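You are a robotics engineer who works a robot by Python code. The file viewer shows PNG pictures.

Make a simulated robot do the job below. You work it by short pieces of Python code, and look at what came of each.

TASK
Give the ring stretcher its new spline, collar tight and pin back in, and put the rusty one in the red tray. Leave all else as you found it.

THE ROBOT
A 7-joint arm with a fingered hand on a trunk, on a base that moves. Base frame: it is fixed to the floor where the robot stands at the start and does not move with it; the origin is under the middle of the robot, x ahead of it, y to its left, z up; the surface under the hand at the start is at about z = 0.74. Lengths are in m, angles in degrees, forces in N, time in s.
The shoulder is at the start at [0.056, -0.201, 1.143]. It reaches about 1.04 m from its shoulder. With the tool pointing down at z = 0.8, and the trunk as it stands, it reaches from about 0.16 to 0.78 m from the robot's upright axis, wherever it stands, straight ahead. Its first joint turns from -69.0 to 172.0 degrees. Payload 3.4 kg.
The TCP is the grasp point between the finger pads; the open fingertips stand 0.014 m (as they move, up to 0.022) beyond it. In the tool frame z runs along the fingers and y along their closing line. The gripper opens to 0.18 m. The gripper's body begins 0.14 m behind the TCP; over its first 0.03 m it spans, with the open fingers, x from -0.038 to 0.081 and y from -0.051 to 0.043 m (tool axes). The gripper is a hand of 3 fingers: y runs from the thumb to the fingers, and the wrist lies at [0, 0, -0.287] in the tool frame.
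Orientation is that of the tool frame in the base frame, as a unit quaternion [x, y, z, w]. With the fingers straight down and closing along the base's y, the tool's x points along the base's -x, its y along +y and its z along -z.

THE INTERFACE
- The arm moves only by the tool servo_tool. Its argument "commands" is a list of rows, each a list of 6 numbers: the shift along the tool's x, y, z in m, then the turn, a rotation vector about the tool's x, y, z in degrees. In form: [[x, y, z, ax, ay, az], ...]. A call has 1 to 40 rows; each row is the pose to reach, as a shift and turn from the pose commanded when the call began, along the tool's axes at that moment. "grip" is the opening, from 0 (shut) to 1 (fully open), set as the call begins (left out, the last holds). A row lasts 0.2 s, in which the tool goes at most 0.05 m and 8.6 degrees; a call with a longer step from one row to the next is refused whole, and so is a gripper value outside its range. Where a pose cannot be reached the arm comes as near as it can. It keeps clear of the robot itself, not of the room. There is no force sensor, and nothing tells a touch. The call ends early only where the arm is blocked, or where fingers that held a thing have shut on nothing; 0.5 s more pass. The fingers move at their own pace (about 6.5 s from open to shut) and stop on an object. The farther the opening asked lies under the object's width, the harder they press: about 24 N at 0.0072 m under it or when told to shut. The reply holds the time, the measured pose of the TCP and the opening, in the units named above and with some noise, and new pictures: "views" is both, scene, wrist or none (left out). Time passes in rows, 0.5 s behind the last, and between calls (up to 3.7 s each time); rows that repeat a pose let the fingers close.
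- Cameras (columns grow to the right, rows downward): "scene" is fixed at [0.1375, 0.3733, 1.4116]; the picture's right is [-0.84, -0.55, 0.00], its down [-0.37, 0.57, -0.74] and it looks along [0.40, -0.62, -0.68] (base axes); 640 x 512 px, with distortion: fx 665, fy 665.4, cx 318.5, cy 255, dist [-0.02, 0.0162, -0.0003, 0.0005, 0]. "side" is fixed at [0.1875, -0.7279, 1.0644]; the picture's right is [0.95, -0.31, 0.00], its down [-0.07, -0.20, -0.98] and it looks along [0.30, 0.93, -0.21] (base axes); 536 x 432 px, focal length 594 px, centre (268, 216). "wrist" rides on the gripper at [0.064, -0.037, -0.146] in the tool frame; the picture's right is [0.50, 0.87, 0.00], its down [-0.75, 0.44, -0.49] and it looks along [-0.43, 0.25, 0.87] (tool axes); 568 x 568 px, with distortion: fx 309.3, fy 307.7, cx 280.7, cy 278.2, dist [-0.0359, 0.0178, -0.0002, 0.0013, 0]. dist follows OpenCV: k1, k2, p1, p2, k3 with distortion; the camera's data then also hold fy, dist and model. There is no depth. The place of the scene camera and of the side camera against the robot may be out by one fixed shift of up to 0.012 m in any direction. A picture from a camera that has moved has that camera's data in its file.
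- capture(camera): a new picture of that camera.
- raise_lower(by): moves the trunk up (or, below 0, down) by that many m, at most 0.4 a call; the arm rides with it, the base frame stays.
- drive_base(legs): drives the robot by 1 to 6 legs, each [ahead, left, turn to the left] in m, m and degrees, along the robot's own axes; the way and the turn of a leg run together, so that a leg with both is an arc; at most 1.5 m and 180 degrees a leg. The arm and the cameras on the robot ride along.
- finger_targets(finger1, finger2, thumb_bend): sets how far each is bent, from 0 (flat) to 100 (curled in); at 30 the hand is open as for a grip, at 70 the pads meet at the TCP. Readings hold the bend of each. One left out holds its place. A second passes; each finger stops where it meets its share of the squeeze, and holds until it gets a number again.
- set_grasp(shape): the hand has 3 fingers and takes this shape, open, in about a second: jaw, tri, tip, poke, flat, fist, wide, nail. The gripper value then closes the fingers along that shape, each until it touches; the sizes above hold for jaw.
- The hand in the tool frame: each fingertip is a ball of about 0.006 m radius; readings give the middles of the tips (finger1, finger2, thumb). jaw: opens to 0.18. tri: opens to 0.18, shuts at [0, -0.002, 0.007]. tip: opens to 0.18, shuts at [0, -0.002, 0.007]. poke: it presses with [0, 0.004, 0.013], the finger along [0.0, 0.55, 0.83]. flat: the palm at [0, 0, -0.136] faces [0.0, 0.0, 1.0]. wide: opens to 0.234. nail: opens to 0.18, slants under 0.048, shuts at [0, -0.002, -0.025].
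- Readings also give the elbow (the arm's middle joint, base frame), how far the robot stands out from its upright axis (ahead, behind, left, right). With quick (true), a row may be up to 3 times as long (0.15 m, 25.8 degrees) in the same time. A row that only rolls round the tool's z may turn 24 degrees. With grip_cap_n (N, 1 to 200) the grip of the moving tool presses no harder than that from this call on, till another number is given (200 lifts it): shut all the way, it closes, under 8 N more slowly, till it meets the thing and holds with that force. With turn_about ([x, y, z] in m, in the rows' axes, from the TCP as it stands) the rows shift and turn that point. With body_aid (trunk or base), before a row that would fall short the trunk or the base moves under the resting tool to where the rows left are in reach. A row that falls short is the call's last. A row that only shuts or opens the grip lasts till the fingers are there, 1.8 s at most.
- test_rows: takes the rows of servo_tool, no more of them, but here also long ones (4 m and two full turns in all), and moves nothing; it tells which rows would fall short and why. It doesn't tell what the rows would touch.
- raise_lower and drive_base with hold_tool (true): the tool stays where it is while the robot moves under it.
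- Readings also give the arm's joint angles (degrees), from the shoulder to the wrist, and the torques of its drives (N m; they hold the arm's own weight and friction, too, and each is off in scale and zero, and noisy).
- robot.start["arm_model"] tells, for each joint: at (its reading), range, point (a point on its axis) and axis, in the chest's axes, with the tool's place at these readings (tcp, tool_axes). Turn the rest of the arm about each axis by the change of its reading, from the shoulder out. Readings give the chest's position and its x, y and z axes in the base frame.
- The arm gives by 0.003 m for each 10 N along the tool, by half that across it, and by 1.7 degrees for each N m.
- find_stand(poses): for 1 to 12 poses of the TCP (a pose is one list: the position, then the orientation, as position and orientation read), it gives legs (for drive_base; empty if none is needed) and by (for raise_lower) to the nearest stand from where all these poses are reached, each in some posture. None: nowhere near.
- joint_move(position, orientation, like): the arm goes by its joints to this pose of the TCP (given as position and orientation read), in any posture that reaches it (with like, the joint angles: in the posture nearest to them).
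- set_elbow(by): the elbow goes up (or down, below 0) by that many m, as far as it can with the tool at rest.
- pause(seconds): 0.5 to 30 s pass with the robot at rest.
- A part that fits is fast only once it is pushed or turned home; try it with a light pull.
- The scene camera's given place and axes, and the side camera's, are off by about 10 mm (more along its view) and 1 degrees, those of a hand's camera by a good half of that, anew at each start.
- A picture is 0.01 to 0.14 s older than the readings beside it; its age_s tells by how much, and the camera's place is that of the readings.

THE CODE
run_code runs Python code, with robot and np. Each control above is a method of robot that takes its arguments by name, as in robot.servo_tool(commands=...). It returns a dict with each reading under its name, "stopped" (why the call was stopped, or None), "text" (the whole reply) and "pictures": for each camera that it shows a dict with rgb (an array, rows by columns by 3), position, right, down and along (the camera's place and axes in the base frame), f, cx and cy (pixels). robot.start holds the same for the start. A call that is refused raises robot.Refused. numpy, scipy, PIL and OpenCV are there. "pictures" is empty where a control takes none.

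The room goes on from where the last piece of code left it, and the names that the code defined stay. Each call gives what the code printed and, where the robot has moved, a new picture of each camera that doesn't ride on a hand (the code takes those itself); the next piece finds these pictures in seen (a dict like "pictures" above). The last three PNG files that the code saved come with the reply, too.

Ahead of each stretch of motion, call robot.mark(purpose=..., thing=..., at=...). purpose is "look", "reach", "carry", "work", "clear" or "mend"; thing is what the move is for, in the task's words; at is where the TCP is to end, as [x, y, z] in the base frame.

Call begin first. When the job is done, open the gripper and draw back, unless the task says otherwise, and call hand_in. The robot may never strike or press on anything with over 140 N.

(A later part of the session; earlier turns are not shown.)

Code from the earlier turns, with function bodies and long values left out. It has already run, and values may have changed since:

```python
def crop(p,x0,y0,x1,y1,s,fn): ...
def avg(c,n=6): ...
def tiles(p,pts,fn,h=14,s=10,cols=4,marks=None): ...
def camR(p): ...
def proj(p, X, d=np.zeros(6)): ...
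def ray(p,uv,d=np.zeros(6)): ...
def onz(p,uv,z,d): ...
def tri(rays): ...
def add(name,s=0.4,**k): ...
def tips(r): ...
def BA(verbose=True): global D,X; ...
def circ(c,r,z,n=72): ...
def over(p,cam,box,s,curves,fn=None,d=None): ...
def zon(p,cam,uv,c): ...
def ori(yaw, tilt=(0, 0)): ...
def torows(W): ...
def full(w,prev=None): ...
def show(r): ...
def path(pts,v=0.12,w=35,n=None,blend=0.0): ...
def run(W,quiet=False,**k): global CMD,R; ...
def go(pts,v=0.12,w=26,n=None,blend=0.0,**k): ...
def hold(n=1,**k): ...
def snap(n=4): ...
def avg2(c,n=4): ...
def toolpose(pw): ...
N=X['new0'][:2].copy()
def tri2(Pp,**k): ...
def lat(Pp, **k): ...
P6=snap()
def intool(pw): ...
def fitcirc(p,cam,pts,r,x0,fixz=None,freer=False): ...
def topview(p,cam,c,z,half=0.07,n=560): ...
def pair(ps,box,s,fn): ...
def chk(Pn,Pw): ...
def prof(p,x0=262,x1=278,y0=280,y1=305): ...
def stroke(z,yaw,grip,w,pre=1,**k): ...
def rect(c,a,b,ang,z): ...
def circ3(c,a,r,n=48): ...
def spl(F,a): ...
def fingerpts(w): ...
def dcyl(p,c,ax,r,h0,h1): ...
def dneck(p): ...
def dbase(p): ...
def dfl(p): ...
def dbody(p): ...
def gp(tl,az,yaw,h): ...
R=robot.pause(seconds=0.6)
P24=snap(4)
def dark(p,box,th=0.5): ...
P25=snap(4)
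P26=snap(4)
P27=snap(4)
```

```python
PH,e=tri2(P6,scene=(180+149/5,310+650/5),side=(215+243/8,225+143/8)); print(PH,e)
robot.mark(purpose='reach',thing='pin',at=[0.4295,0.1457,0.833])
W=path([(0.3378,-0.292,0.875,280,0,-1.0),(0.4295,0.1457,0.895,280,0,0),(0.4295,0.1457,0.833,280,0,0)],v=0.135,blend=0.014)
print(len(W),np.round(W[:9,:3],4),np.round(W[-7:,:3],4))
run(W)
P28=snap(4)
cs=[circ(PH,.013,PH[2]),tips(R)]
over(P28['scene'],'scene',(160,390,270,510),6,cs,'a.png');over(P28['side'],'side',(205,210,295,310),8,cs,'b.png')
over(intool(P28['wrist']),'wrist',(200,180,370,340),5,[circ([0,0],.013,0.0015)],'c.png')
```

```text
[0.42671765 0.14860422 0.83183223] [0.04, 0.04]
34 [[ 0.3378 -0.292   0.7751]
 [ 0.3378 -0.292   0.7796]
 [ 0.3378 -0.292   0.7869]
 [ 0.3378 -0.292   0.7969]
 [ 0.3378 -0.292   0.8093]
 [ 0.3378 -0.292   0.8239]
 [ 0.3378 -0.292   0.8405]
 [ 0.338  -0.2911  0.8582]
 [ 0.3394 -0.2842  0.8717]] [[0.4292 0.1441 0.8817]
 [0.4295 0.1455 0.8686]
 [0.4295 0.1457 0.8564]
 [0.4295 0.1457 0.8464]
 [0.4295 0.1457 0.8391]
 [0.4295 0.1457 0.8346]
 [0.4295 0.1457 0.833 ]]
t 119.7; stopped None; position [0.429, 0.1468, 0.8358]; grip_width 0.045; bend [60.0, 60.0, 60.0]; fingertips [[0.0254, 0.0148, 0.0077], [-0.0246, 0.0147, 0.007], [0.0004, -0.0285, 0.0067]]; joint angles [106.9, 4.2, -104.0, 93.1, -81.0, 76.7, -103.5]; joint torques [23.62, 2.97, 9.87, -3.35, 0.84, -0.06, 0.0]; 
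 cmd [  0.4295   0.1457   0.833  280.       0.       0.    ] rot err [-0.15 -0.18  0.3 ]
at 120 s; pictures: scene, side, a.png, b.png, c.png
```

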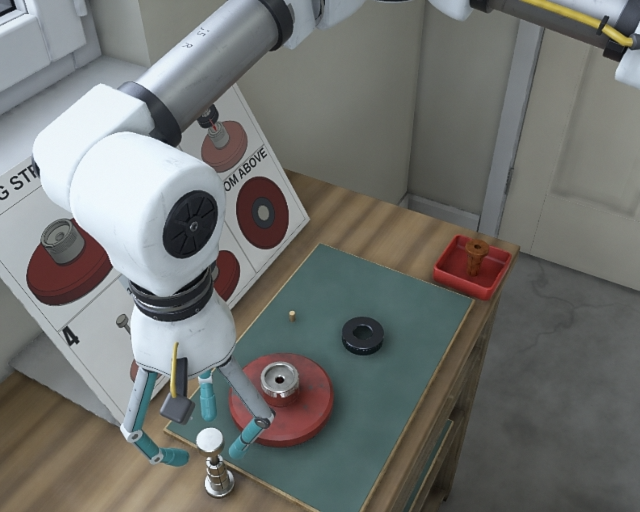

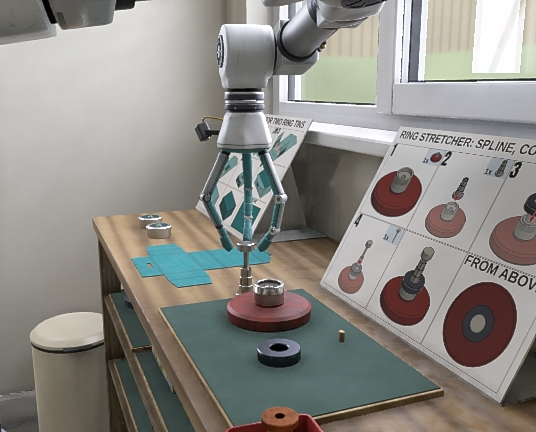

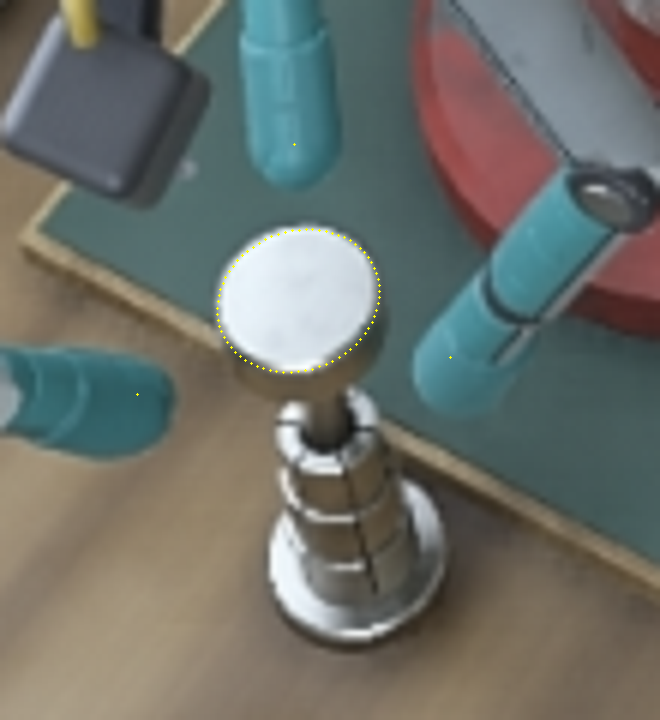

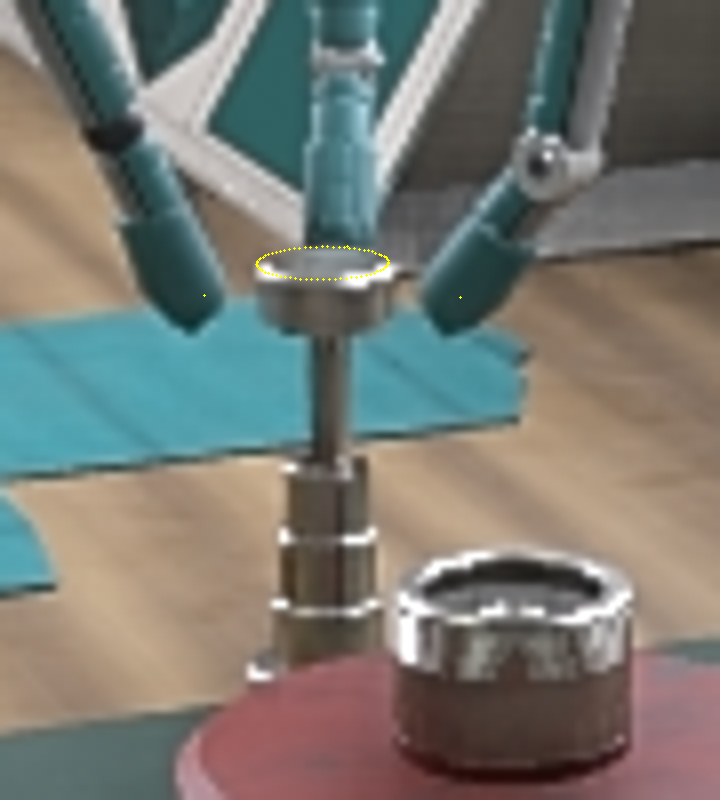

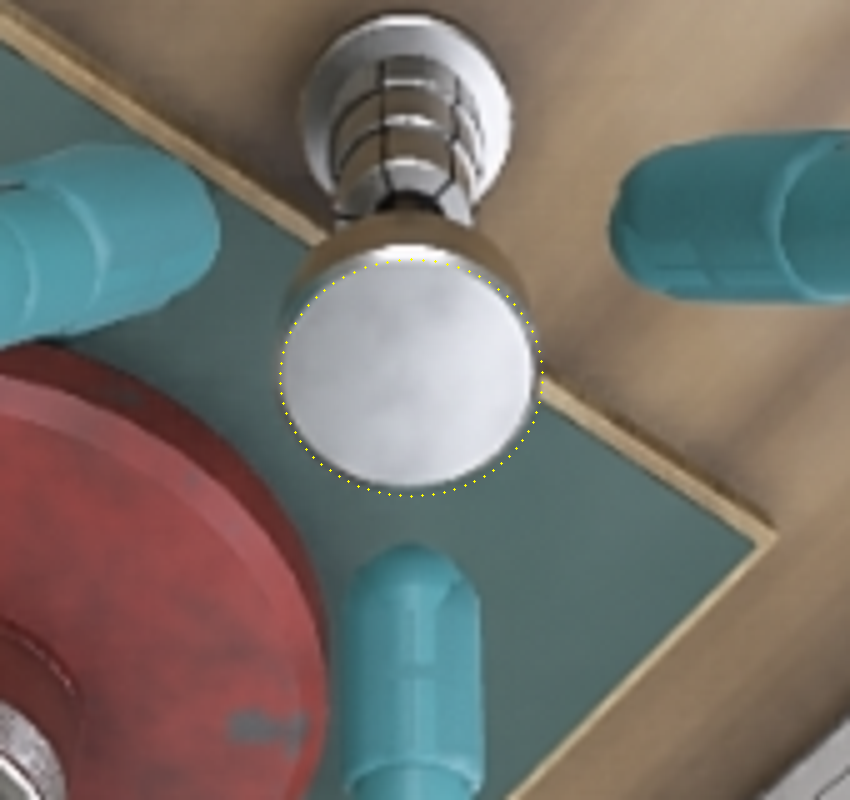

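```python
run([full((0.4295,0.1457,0.8322))]*5,grip=0.016/0.18,grip_cap_n=9)
P29=snap(2)
robot.mark(purpose='carry',thing='pin',at=[0.337,-0.292,0.835])
go([(0.4295,0.1457,0.897)],v=0.045)
P30=snap(4)
cs=[np.array([[N[0],N[1],z] for z in np.arange(.7912,.90,.01)])]
over(P30['scene'],'scene',(160,370,270,510),7,cs,'a.png');over(P30['side'],'side',(205,190,295,310),8,cs,'b.png')
pair([P29['wrist'],P30['wrist']],(230,165,330,290),6,'c.png')
```

```text
t 121.4; stopped None; position [0.4287, 0.1478, 0.8335]; grip_width 0.0259; bend [65.0, 66.0, 64.0]; fingertips [[0.0156, 0.0085, 0.0055], [-0.0139, 0.0088, 0.0077], [0.0007, -0.0176, 0.0067]]; joint angles [106.8, 4.2, -104.0, 93.1, -81.1, 76.6, -103.5]; joint torques [24.08, 1.94, 10.48, -3.5, 0.92, 0.0, -0.02]; 
 cmd [  0.4295   0.1457   0.8322 280.       0.       0.    ] rot err [-0.15 -0.18  0.3 ]
t 124.0; stopped None; position [0.4292, 0.147, 0.8985]; grip_width 0.0259; bend [65.0, 66.0, 64.0]; fingertips [[0.0156, 0.0085, 0.0055], [-0.0139, 0.0088, 0.0077], [0.0007, -0.0176, 0.0067]]; joint angles [111.2, 5.3, -99.4, 93.0, -76.5, 81.7, -104.6]; joint torques [24.05, 3.03, 10.56, -4.4, 1.09, -0.01, 0.0]; 
 cmd [  0.4295   0.1457   0.897  280.       0.       0.    ] rot err [-0.15 -0.18  0.3 ]
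at 124 s; pictures: scene, side, a.png, b.png, c.png
```

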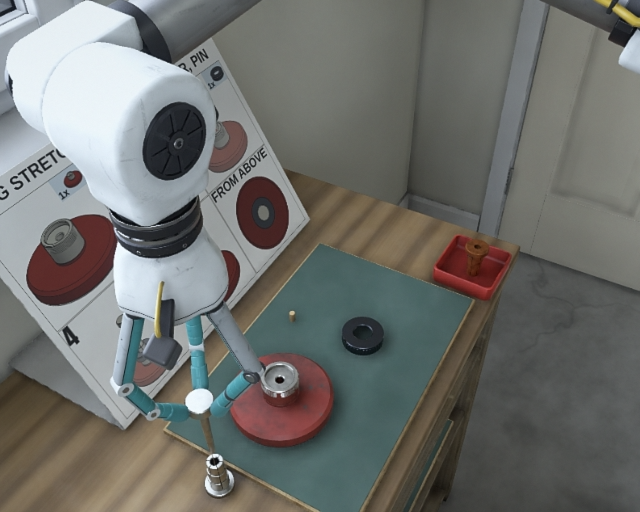

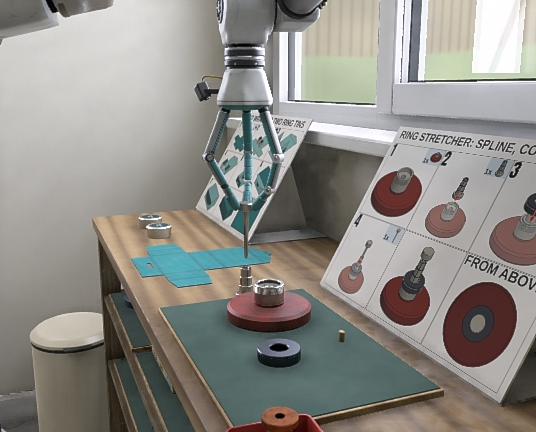

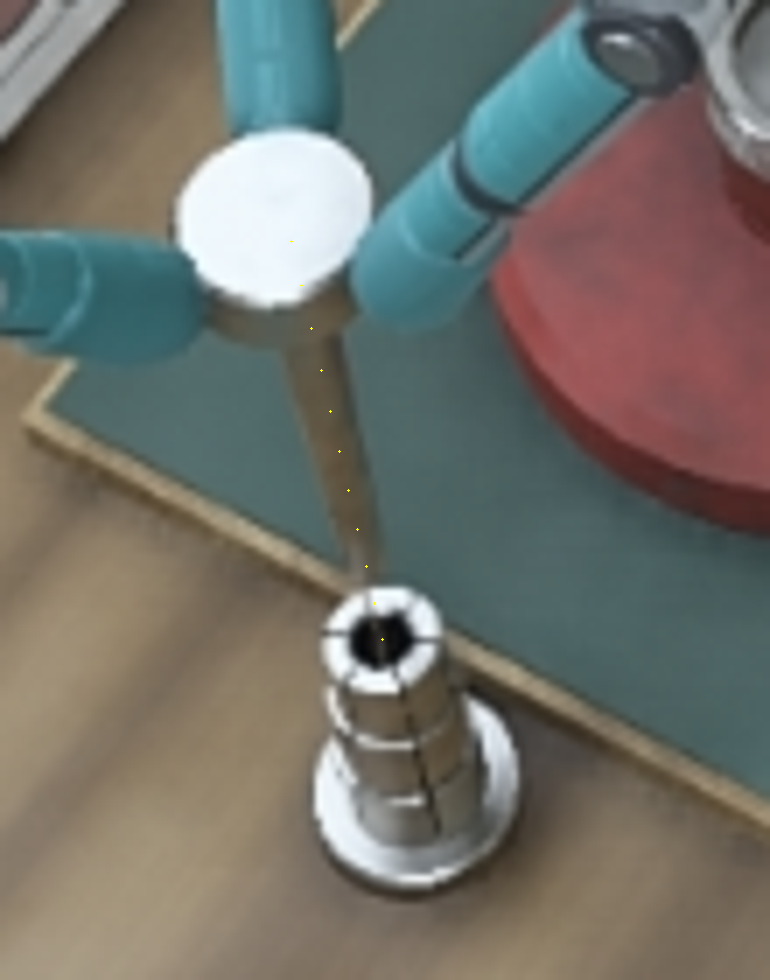

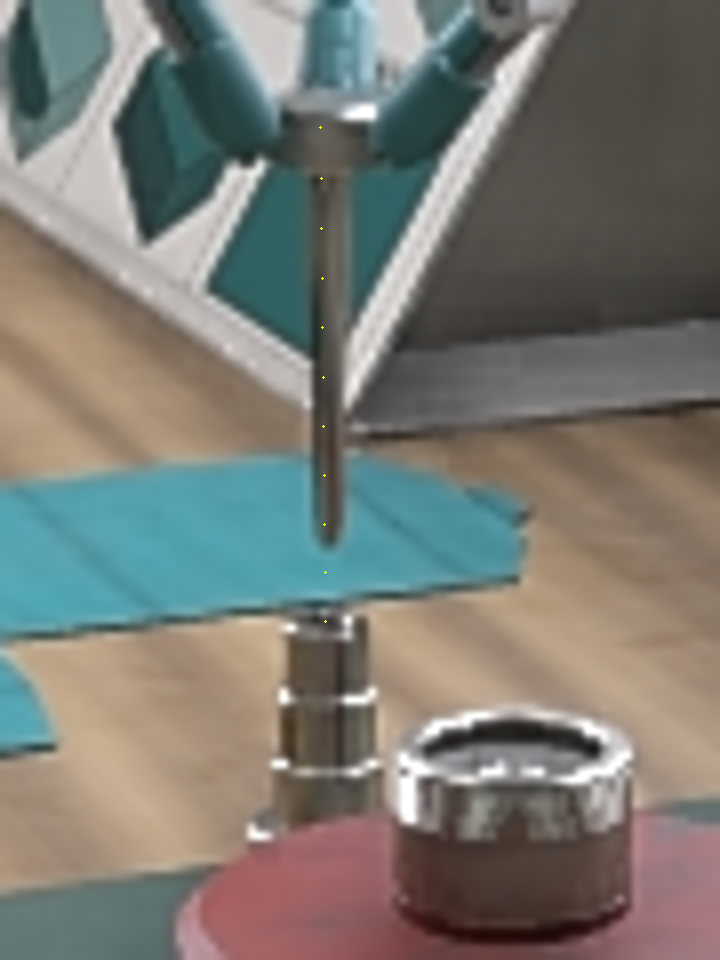

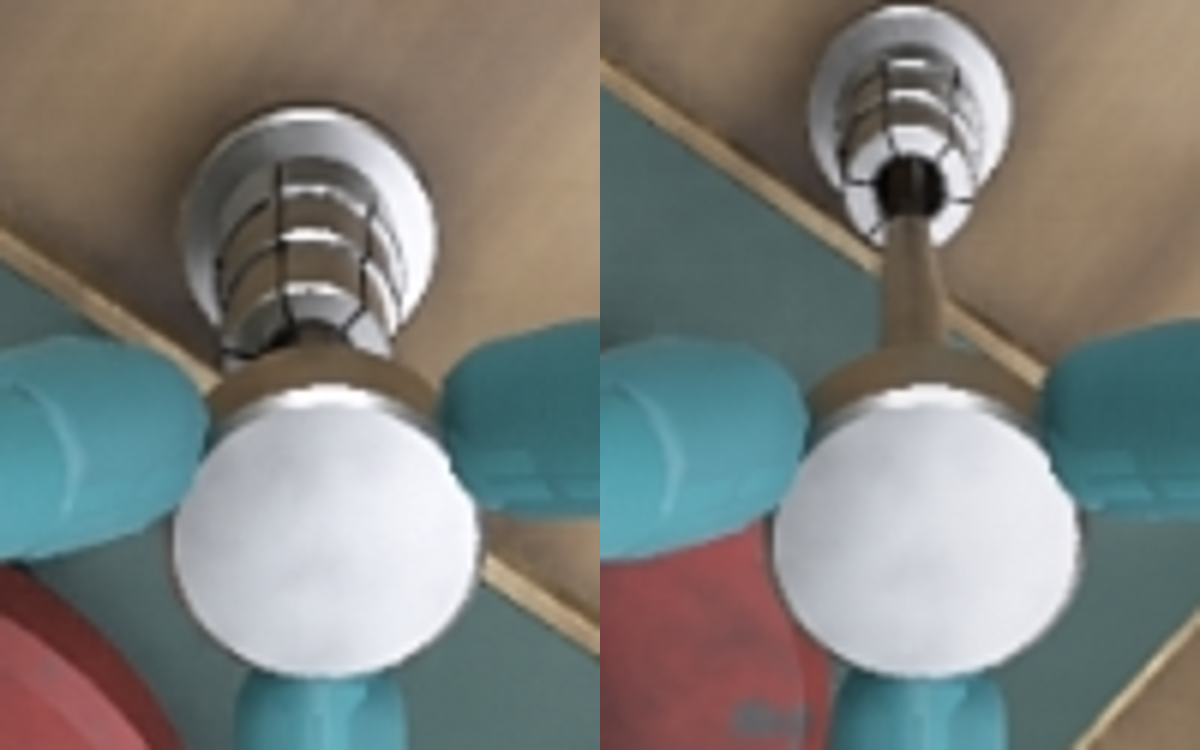

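```python
us,_=dark(P30['side'],(271,410,290,424)); uc,_=dark(P30['scene'],(471,242,484,251)); print(us,uc)
RS,e=tri2(P30,scene=uc,side=us); print(RS,e)
go([(0.422,0.11,0.922),(0.3365,-0.292,0.922),(0.3365,-0.292,0.893)],v=0.12,blend=0.012)
P31=snap(4)
cs=[np.array([[RS[0],RS[1],z] for z in np.arange(RS[2],.90,.01)])]
over(P31['scene'],'scene',(445,170,525,290),8,cs,'a.png');over(P31['side'],'side',(235,290,325,432),8,cs,'b.png');over(P31['wrist'],'wrist',(230,160,330,290),8,[],'c.png')
```

```text
[279.8573452  415.95082962] [477.32093744 246.87227065]
[ 0.33497999 -0.29028727  0.79366184] [0.24, 0.24]
t 130.5; stopped None; position [0.3355, -0.2924, 0.894]; grip_width 0.0253; bend [65.0, 66.0, 64.0]; fingertips [[0.015, 0.0093, 0.0065], [-0.0155, 0.0076, 0.0074], [0.0007, -0.0176, 0.0067]]; joint angles [114.1, 83.0, -100.5, 133.1, -84.3, 93.7, -140.1]; joint torques [10.5, -3.0, 7.88, -2.96, 0.88, -0.07, -0.08]; 
 cmd [  0.3365  -0.292    0.893  280.       0.       0.    ] rot err [-0.01  0.16  0.23]
at 130 s; pictures: scene, side, a.png, b.png, c.png
```

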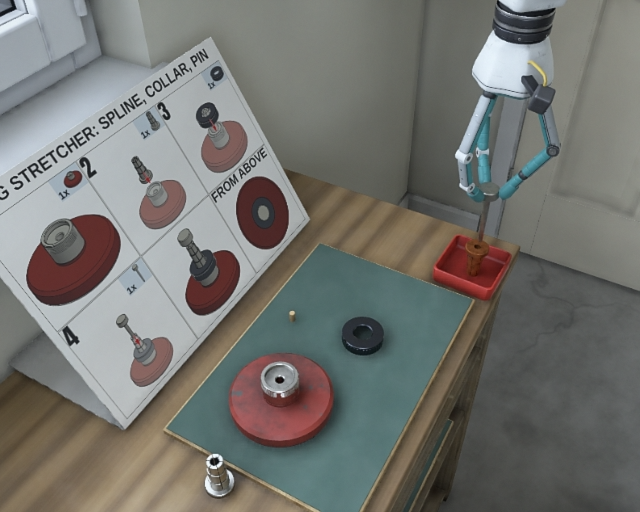

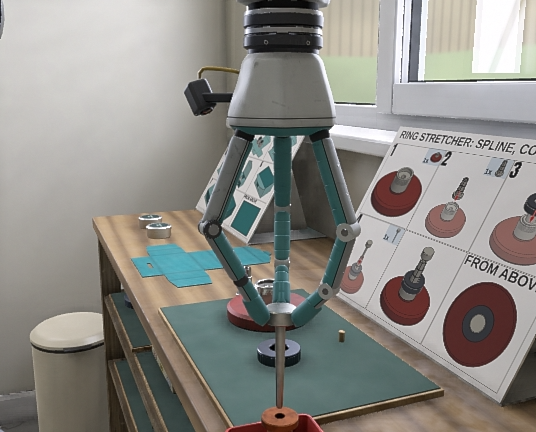

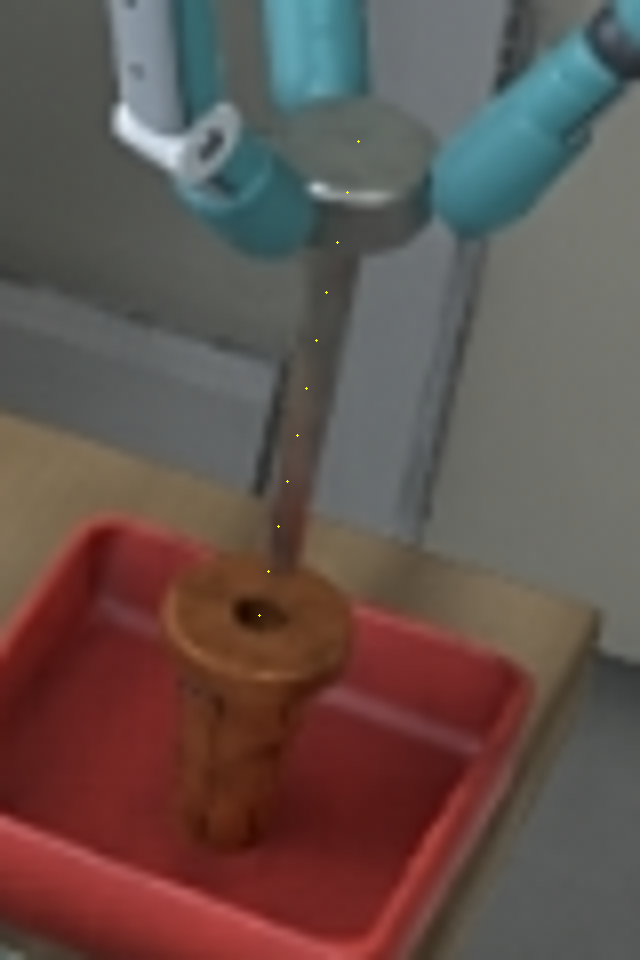

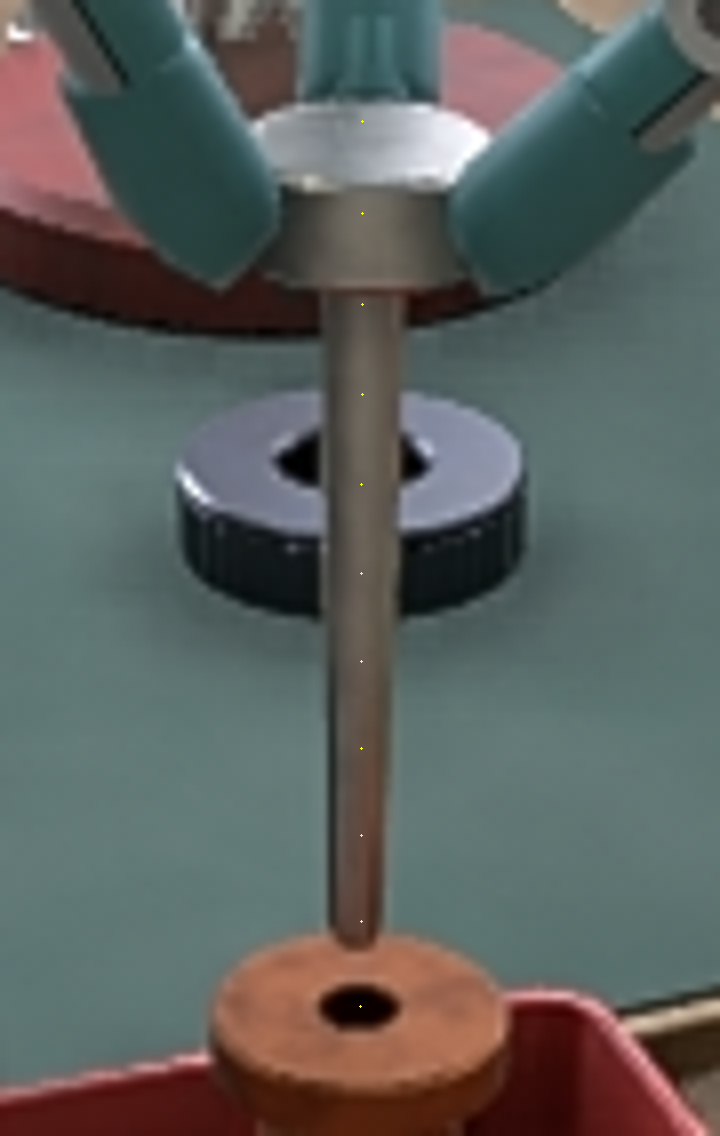

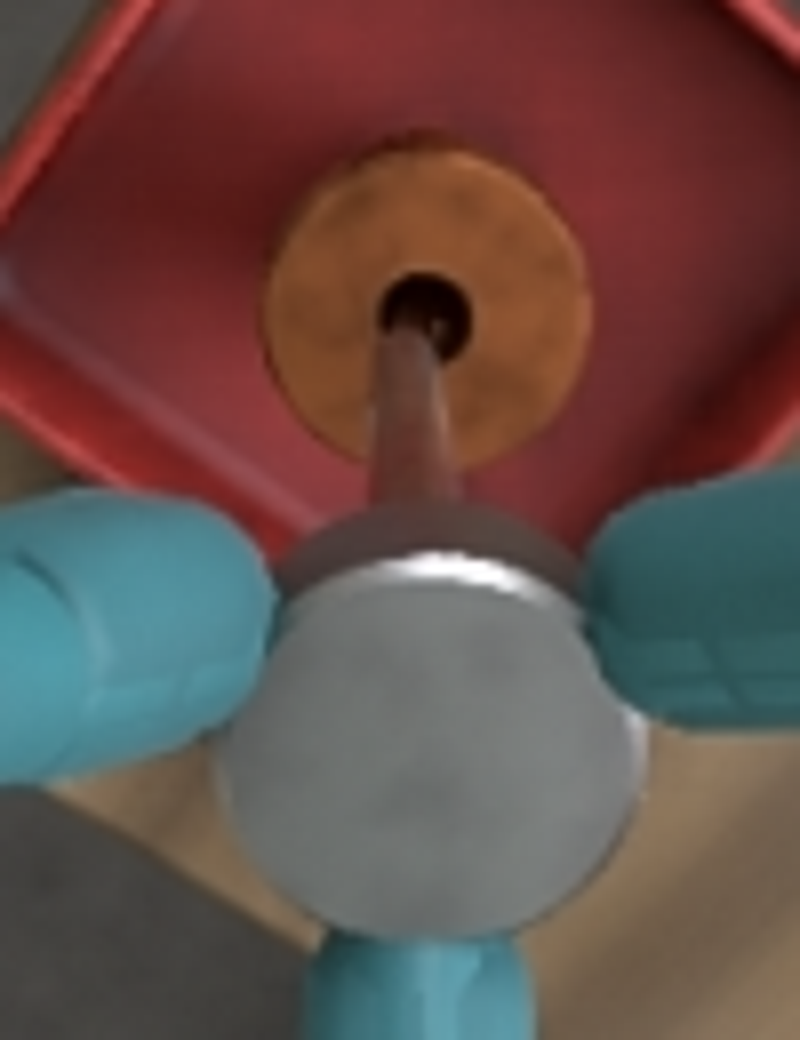

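```python
print('tip',tri2(P31,scene=(445+284/8,170+566/8),side=(235+355/8,290+938/8))[0]-RS, lat(P31,scene=(445+286/8,170+550/8),side=(235+355.5/8,290+920/8))-RS[:2])
print('head',tri2(P31,scene=(445+355/8,170+148/8),side=(235+367/8,290+143/8))[0]-RS, lat(P31,scene=(445+331/8,170+270/8),side=(235+364/8,290+304/8))-RS[:2])
print('wrist tip',onz(P31['wrist'],(230+405/8,160+345/8),0.802,D['wrist'])-onz(P31['wrist'],(230+426/8,160+318/8),RS[2],D['wrist']))
print('wrist head',onz(P31['wrist'],(230+432/8,160+752/8),0.8912,D['wrist'])-onz(P31['wrist'],(230+426/8,160+318/8),RS[2],D['wrist']))
print('wrist+side tip',lat(P31,wrist=(230+405/8,160+360/8),side=(235+355.5/8,290+920/8))-lat(P31,wrist=(230+426/8,160+318/8),side=us))
```

```text
tip [-0.00157417 -0.0028176   0.00988615] [-0.00142362 -0.00234972]
head [ 0.00035735 -0.00079688  0.09798571] [ 0.00012455 -0.00017195]
wrist tip [-0.00137366 -0.00151657  0.00833816]
wrist head [ 0.00008174 -0.0007101   0.09753816]
wrist+side tip [-0.00104943 -0.00190964]
at 130 s; pictures: none, as the robot has not moved
```

```python
go([(0.3364,-0.2914,0.8875,280,0.9,-0.9)],n=4)
P32=snap(4)
over(P32['scene'],'scene',(445,170,525,290),8,cs,'a.png');over(P32['side'],'side',(235,290,325,432),8,cs,'b.png');over(P32['wrist'],'wrist',(230,160,330,290),8,[],'c.png')
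```

```text
t 131.5; stopped None; position [0.3354, -0.2912, 0.8897]; grip_width 0.0248; bend [65.0, 66.0, 64.0]; fingertips [[0.0153, 0.0081, 0.006], [-0.0138, 0.0082, 0.0068], [-0.0001, -0.0187, 0.0068]]; joint angles [113.6, 84.1, -100.6, 133.6, -85.1, 92.2, -140.7]; joint torques [10.21, -2.49, 8.11, -2.74, 0.9, -0.1, -0.09]; 
 cmd [  0.3364  -0.2914   0.8875 280.       0.9     -0.9   ] rot err [-0.2   0.31  0.14]
at 131 s; pictures: scene, side, a.png, b.png, c.png
```

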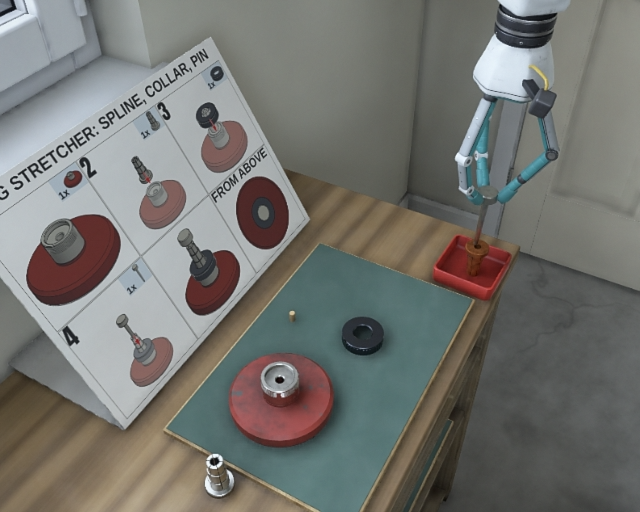

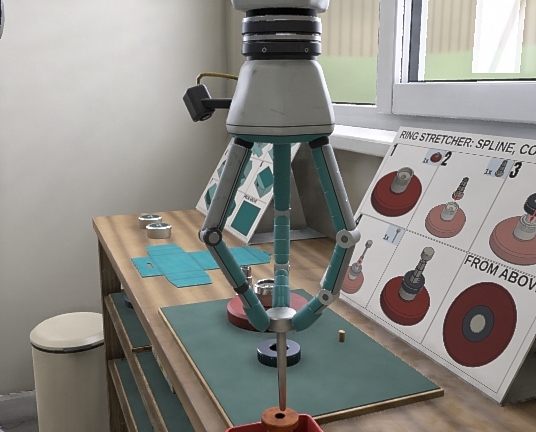

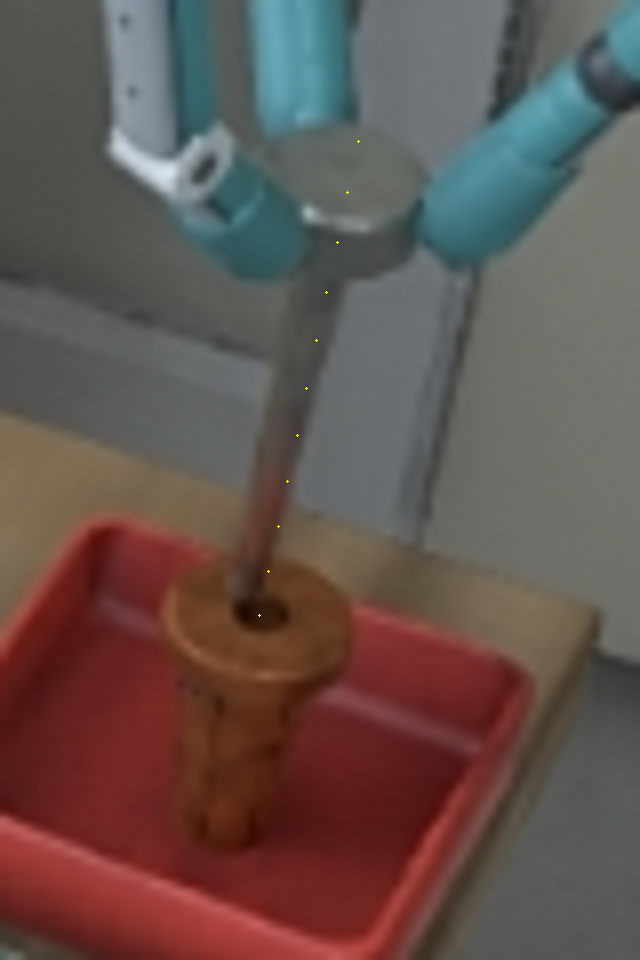

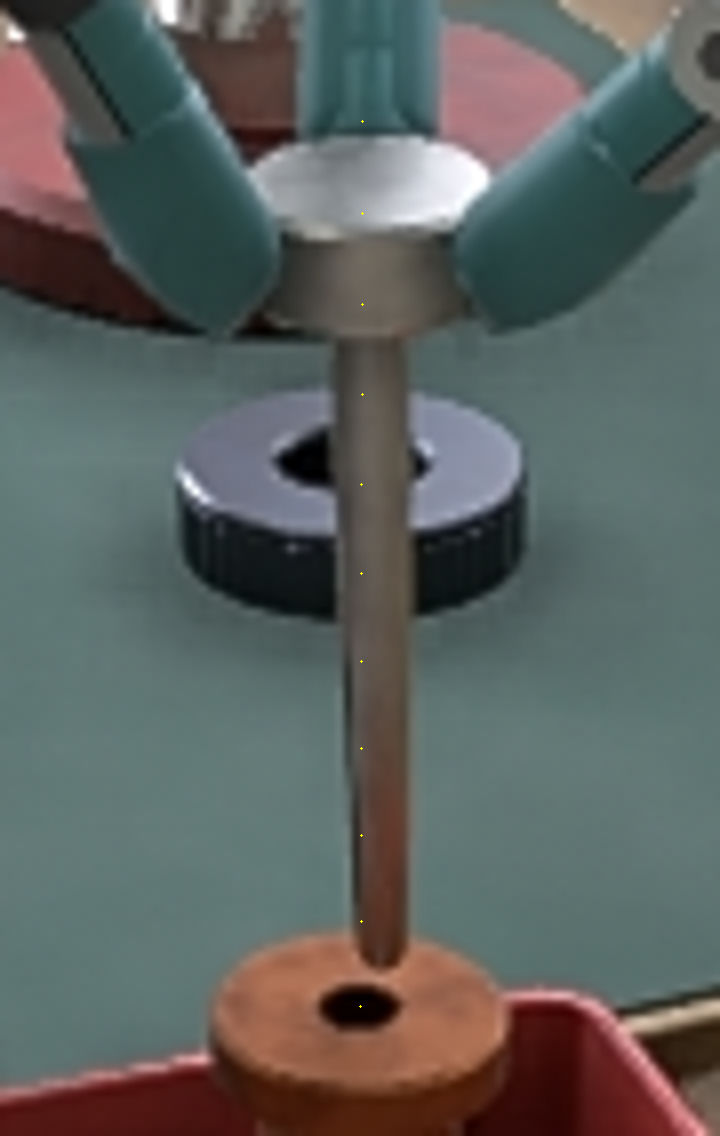

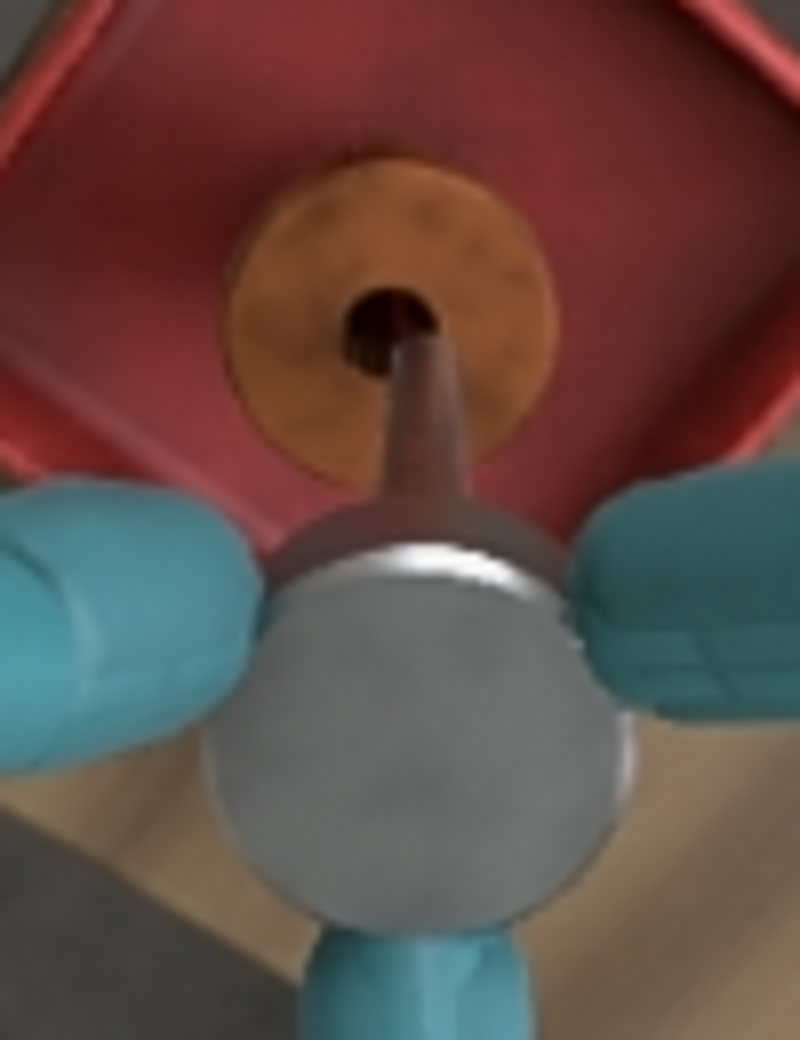

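```python
print('tip',lat(P32,scene=(445+249/8,170+575/8),side=(235+381/8,290+940/8))-RS[:2],lat(P32,wrist=(230+427/8,160+370/8),side=(235+381/8,290+940/8))-lat(P32,wrist=(230+391/8,160+333/8),side=us))
R=robot.pause(seconds=1.0); show(R)
P33=snap(4)
pair([P32['scene'],P33['scene']],(455,180,515,280),8,'a.png');pair([P32['side'],P33['side']],(250,295,310,432),8,'b.png');pair([P32['wrist'],P33['wrist']],(250,170,320,290),8,'c.png')
```

```text
tip [0.00276771 0.00145528] [0.00294255 0.00129162]
t 132.5; stopped None; position [0.3355, -0.2912, 0.8896]; grip_width 0.0246; bend [65.0, 66.0, 65.0]; fingertips [[0.0153, 0.0081, 0.006], [-0.0138, 0.0082, 0.0068], [-0.0001, -0.0187, 0.0068]]; joint angles [113.6, 84.1, -100.6, 133.7, -85.1, 92.2, -140.7]; joint torques [10.37, -3.23, 8.76, -2.65, 0.97, -0.05, -0.05]; 
 cmd [  0.3364  -0.2914   0.8875 280.       0.9     -0.9   ] rot err [-0.18  0.15  0.14]
at 132 s; pictures: scene, side, a.png, b.png, c.png
```

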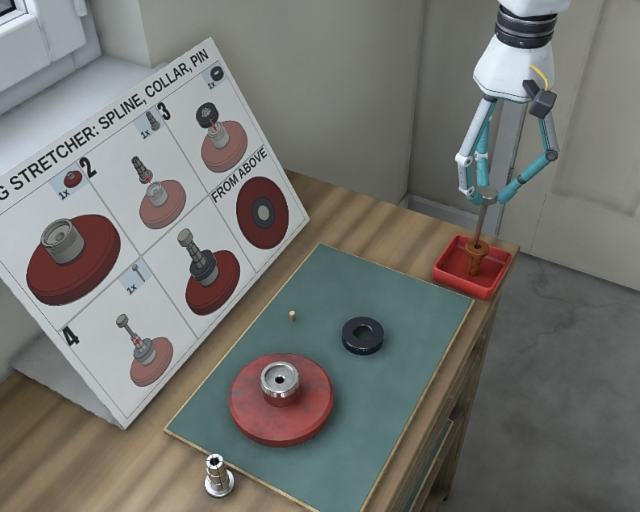

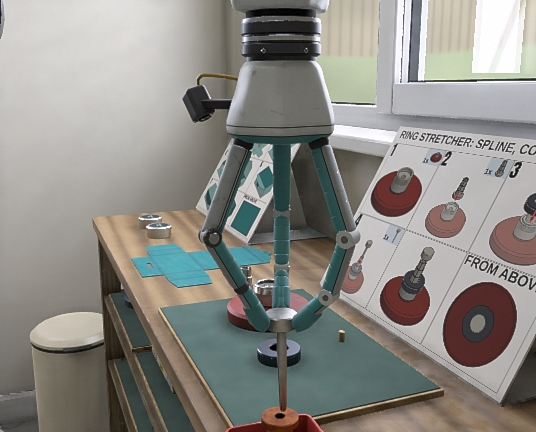

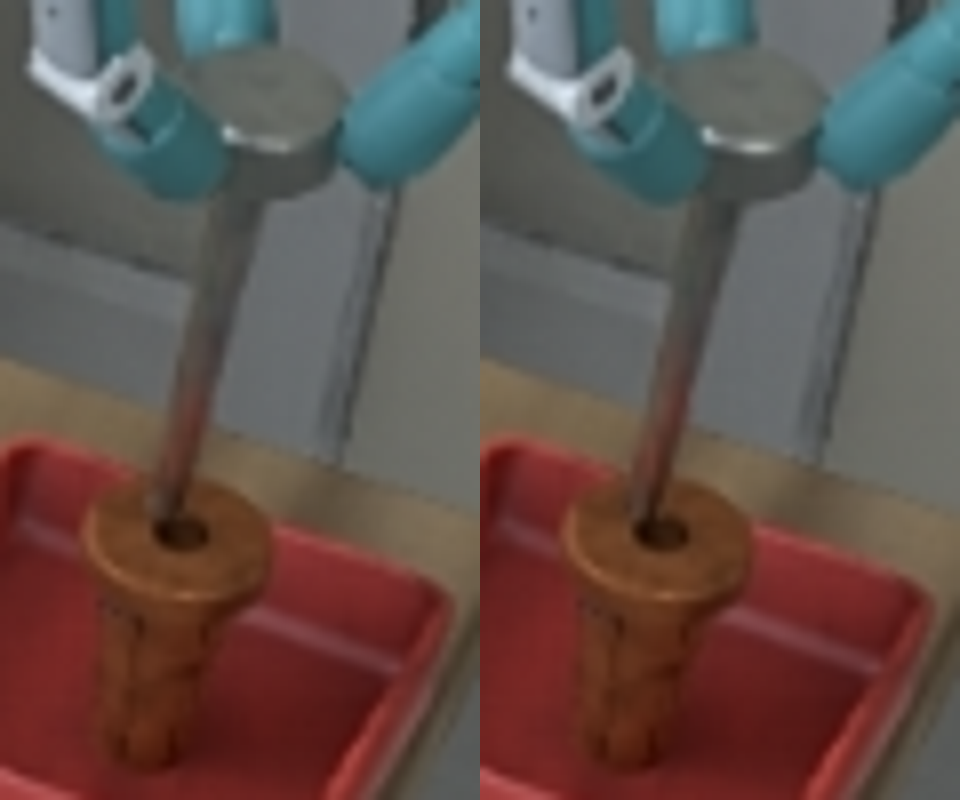

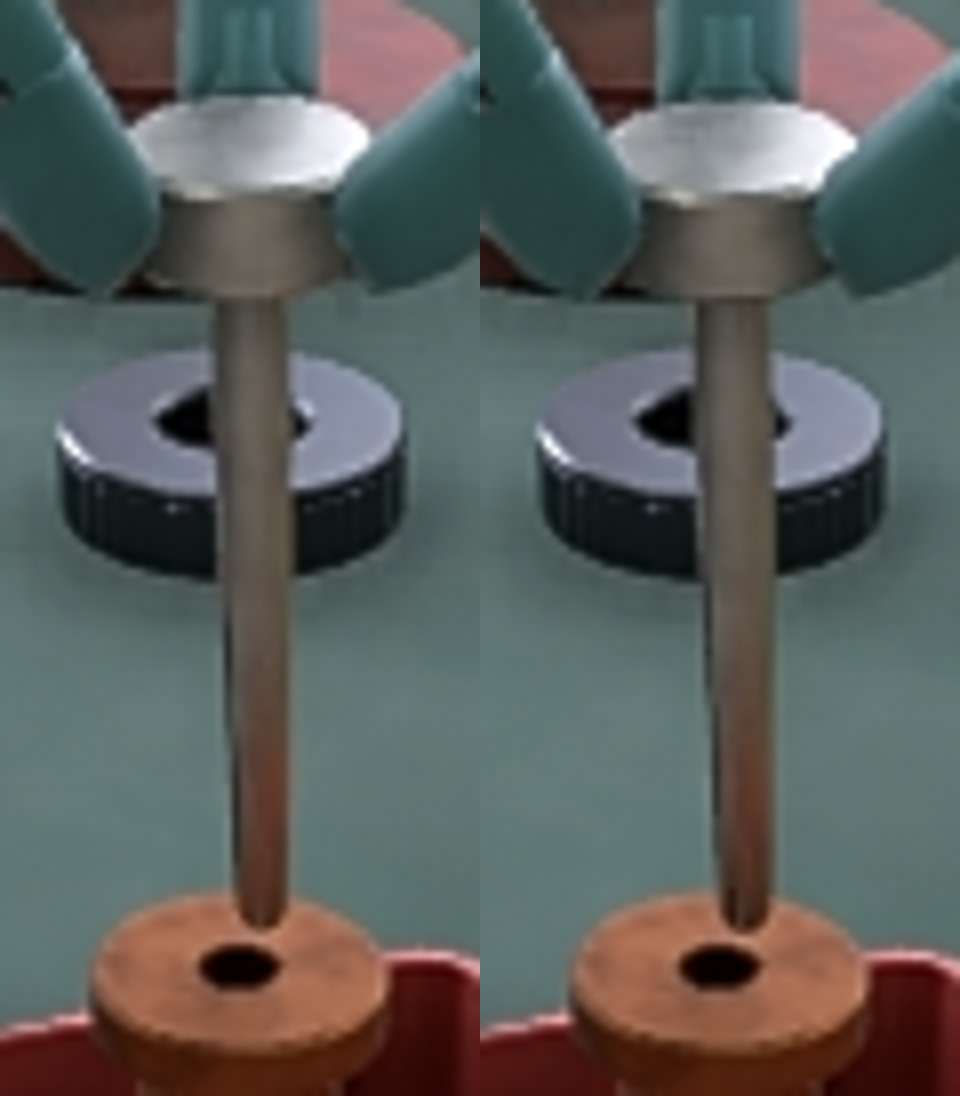

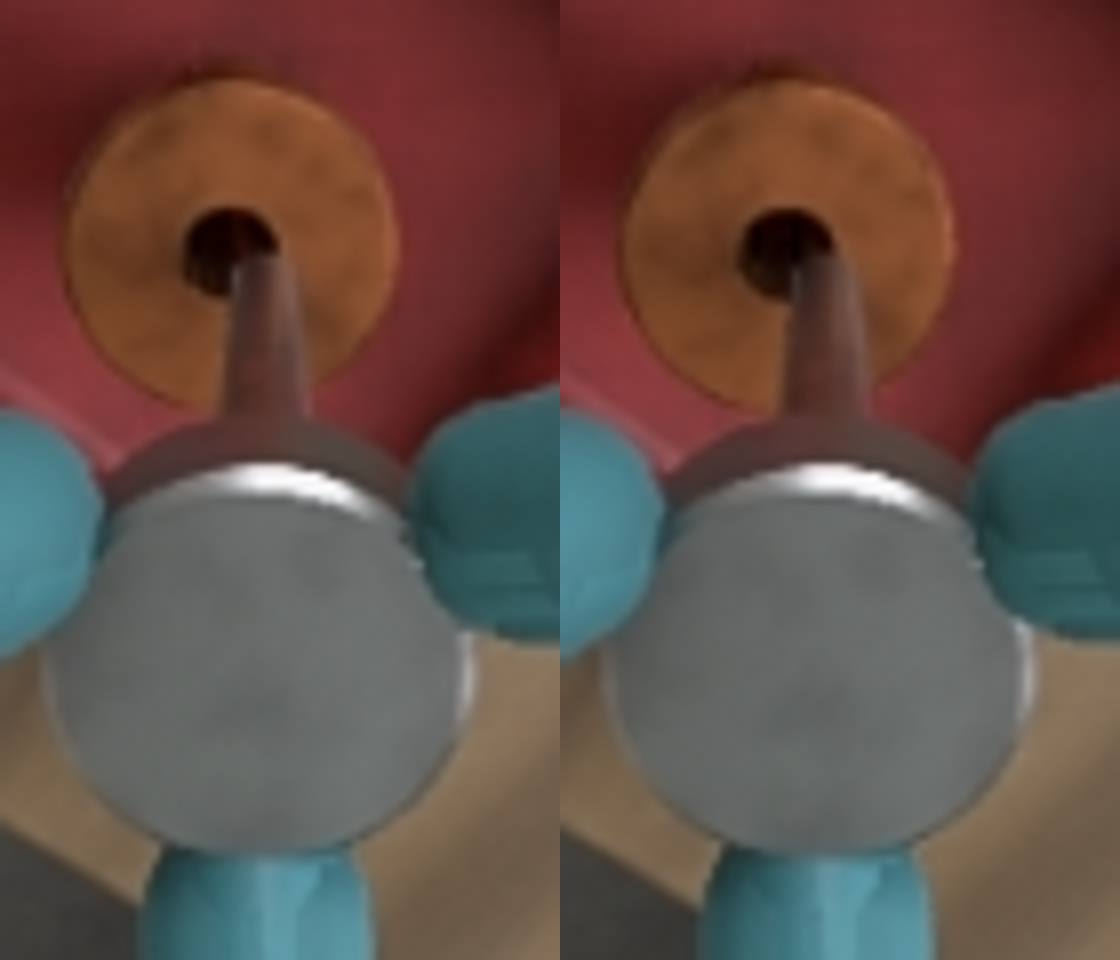

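```python
W=path([(0.3355,-0.2919,0.886,280,0.4,0.65)],n=4); run(np.vstack([W,W[-1:]]))
P33=snap(4)
over(P33['scene'],'scene',(445,170,525,290),8,cs,'a.png');over(P33['side'],'side',(235,290,325,432),8,cs,'b.png');over(P33['wrist'],'wrist',(230,160,330,290),8,[],'c.png')
```

```text
t 133.7; stopped None; position [0.3357, -0.2912, 0.887]; grip_width 0.0246; bend [65.0, 66.0, 65.0]; fingertips [[0.0153, 0.0081, 0.006], [-0.0138, 0.0082, 0.0068], [-0.0001, -0.0187, 0.0068]]; joint angles [113.1, 83.5, -100.8, 132.8, -84.6, 92.6, -141.0]; joint torques [11.08, -2.77, 8.26, -2.26, 0.99, 0.0, -0.06]; 
 cmd [  0.3355  -0.2919   0.886  280.       0.4      0.65  ] rot err [ 0.28 -0.02  0.14]
at 134 s; pictures: scene, side, a.png, b.png, c.png
```

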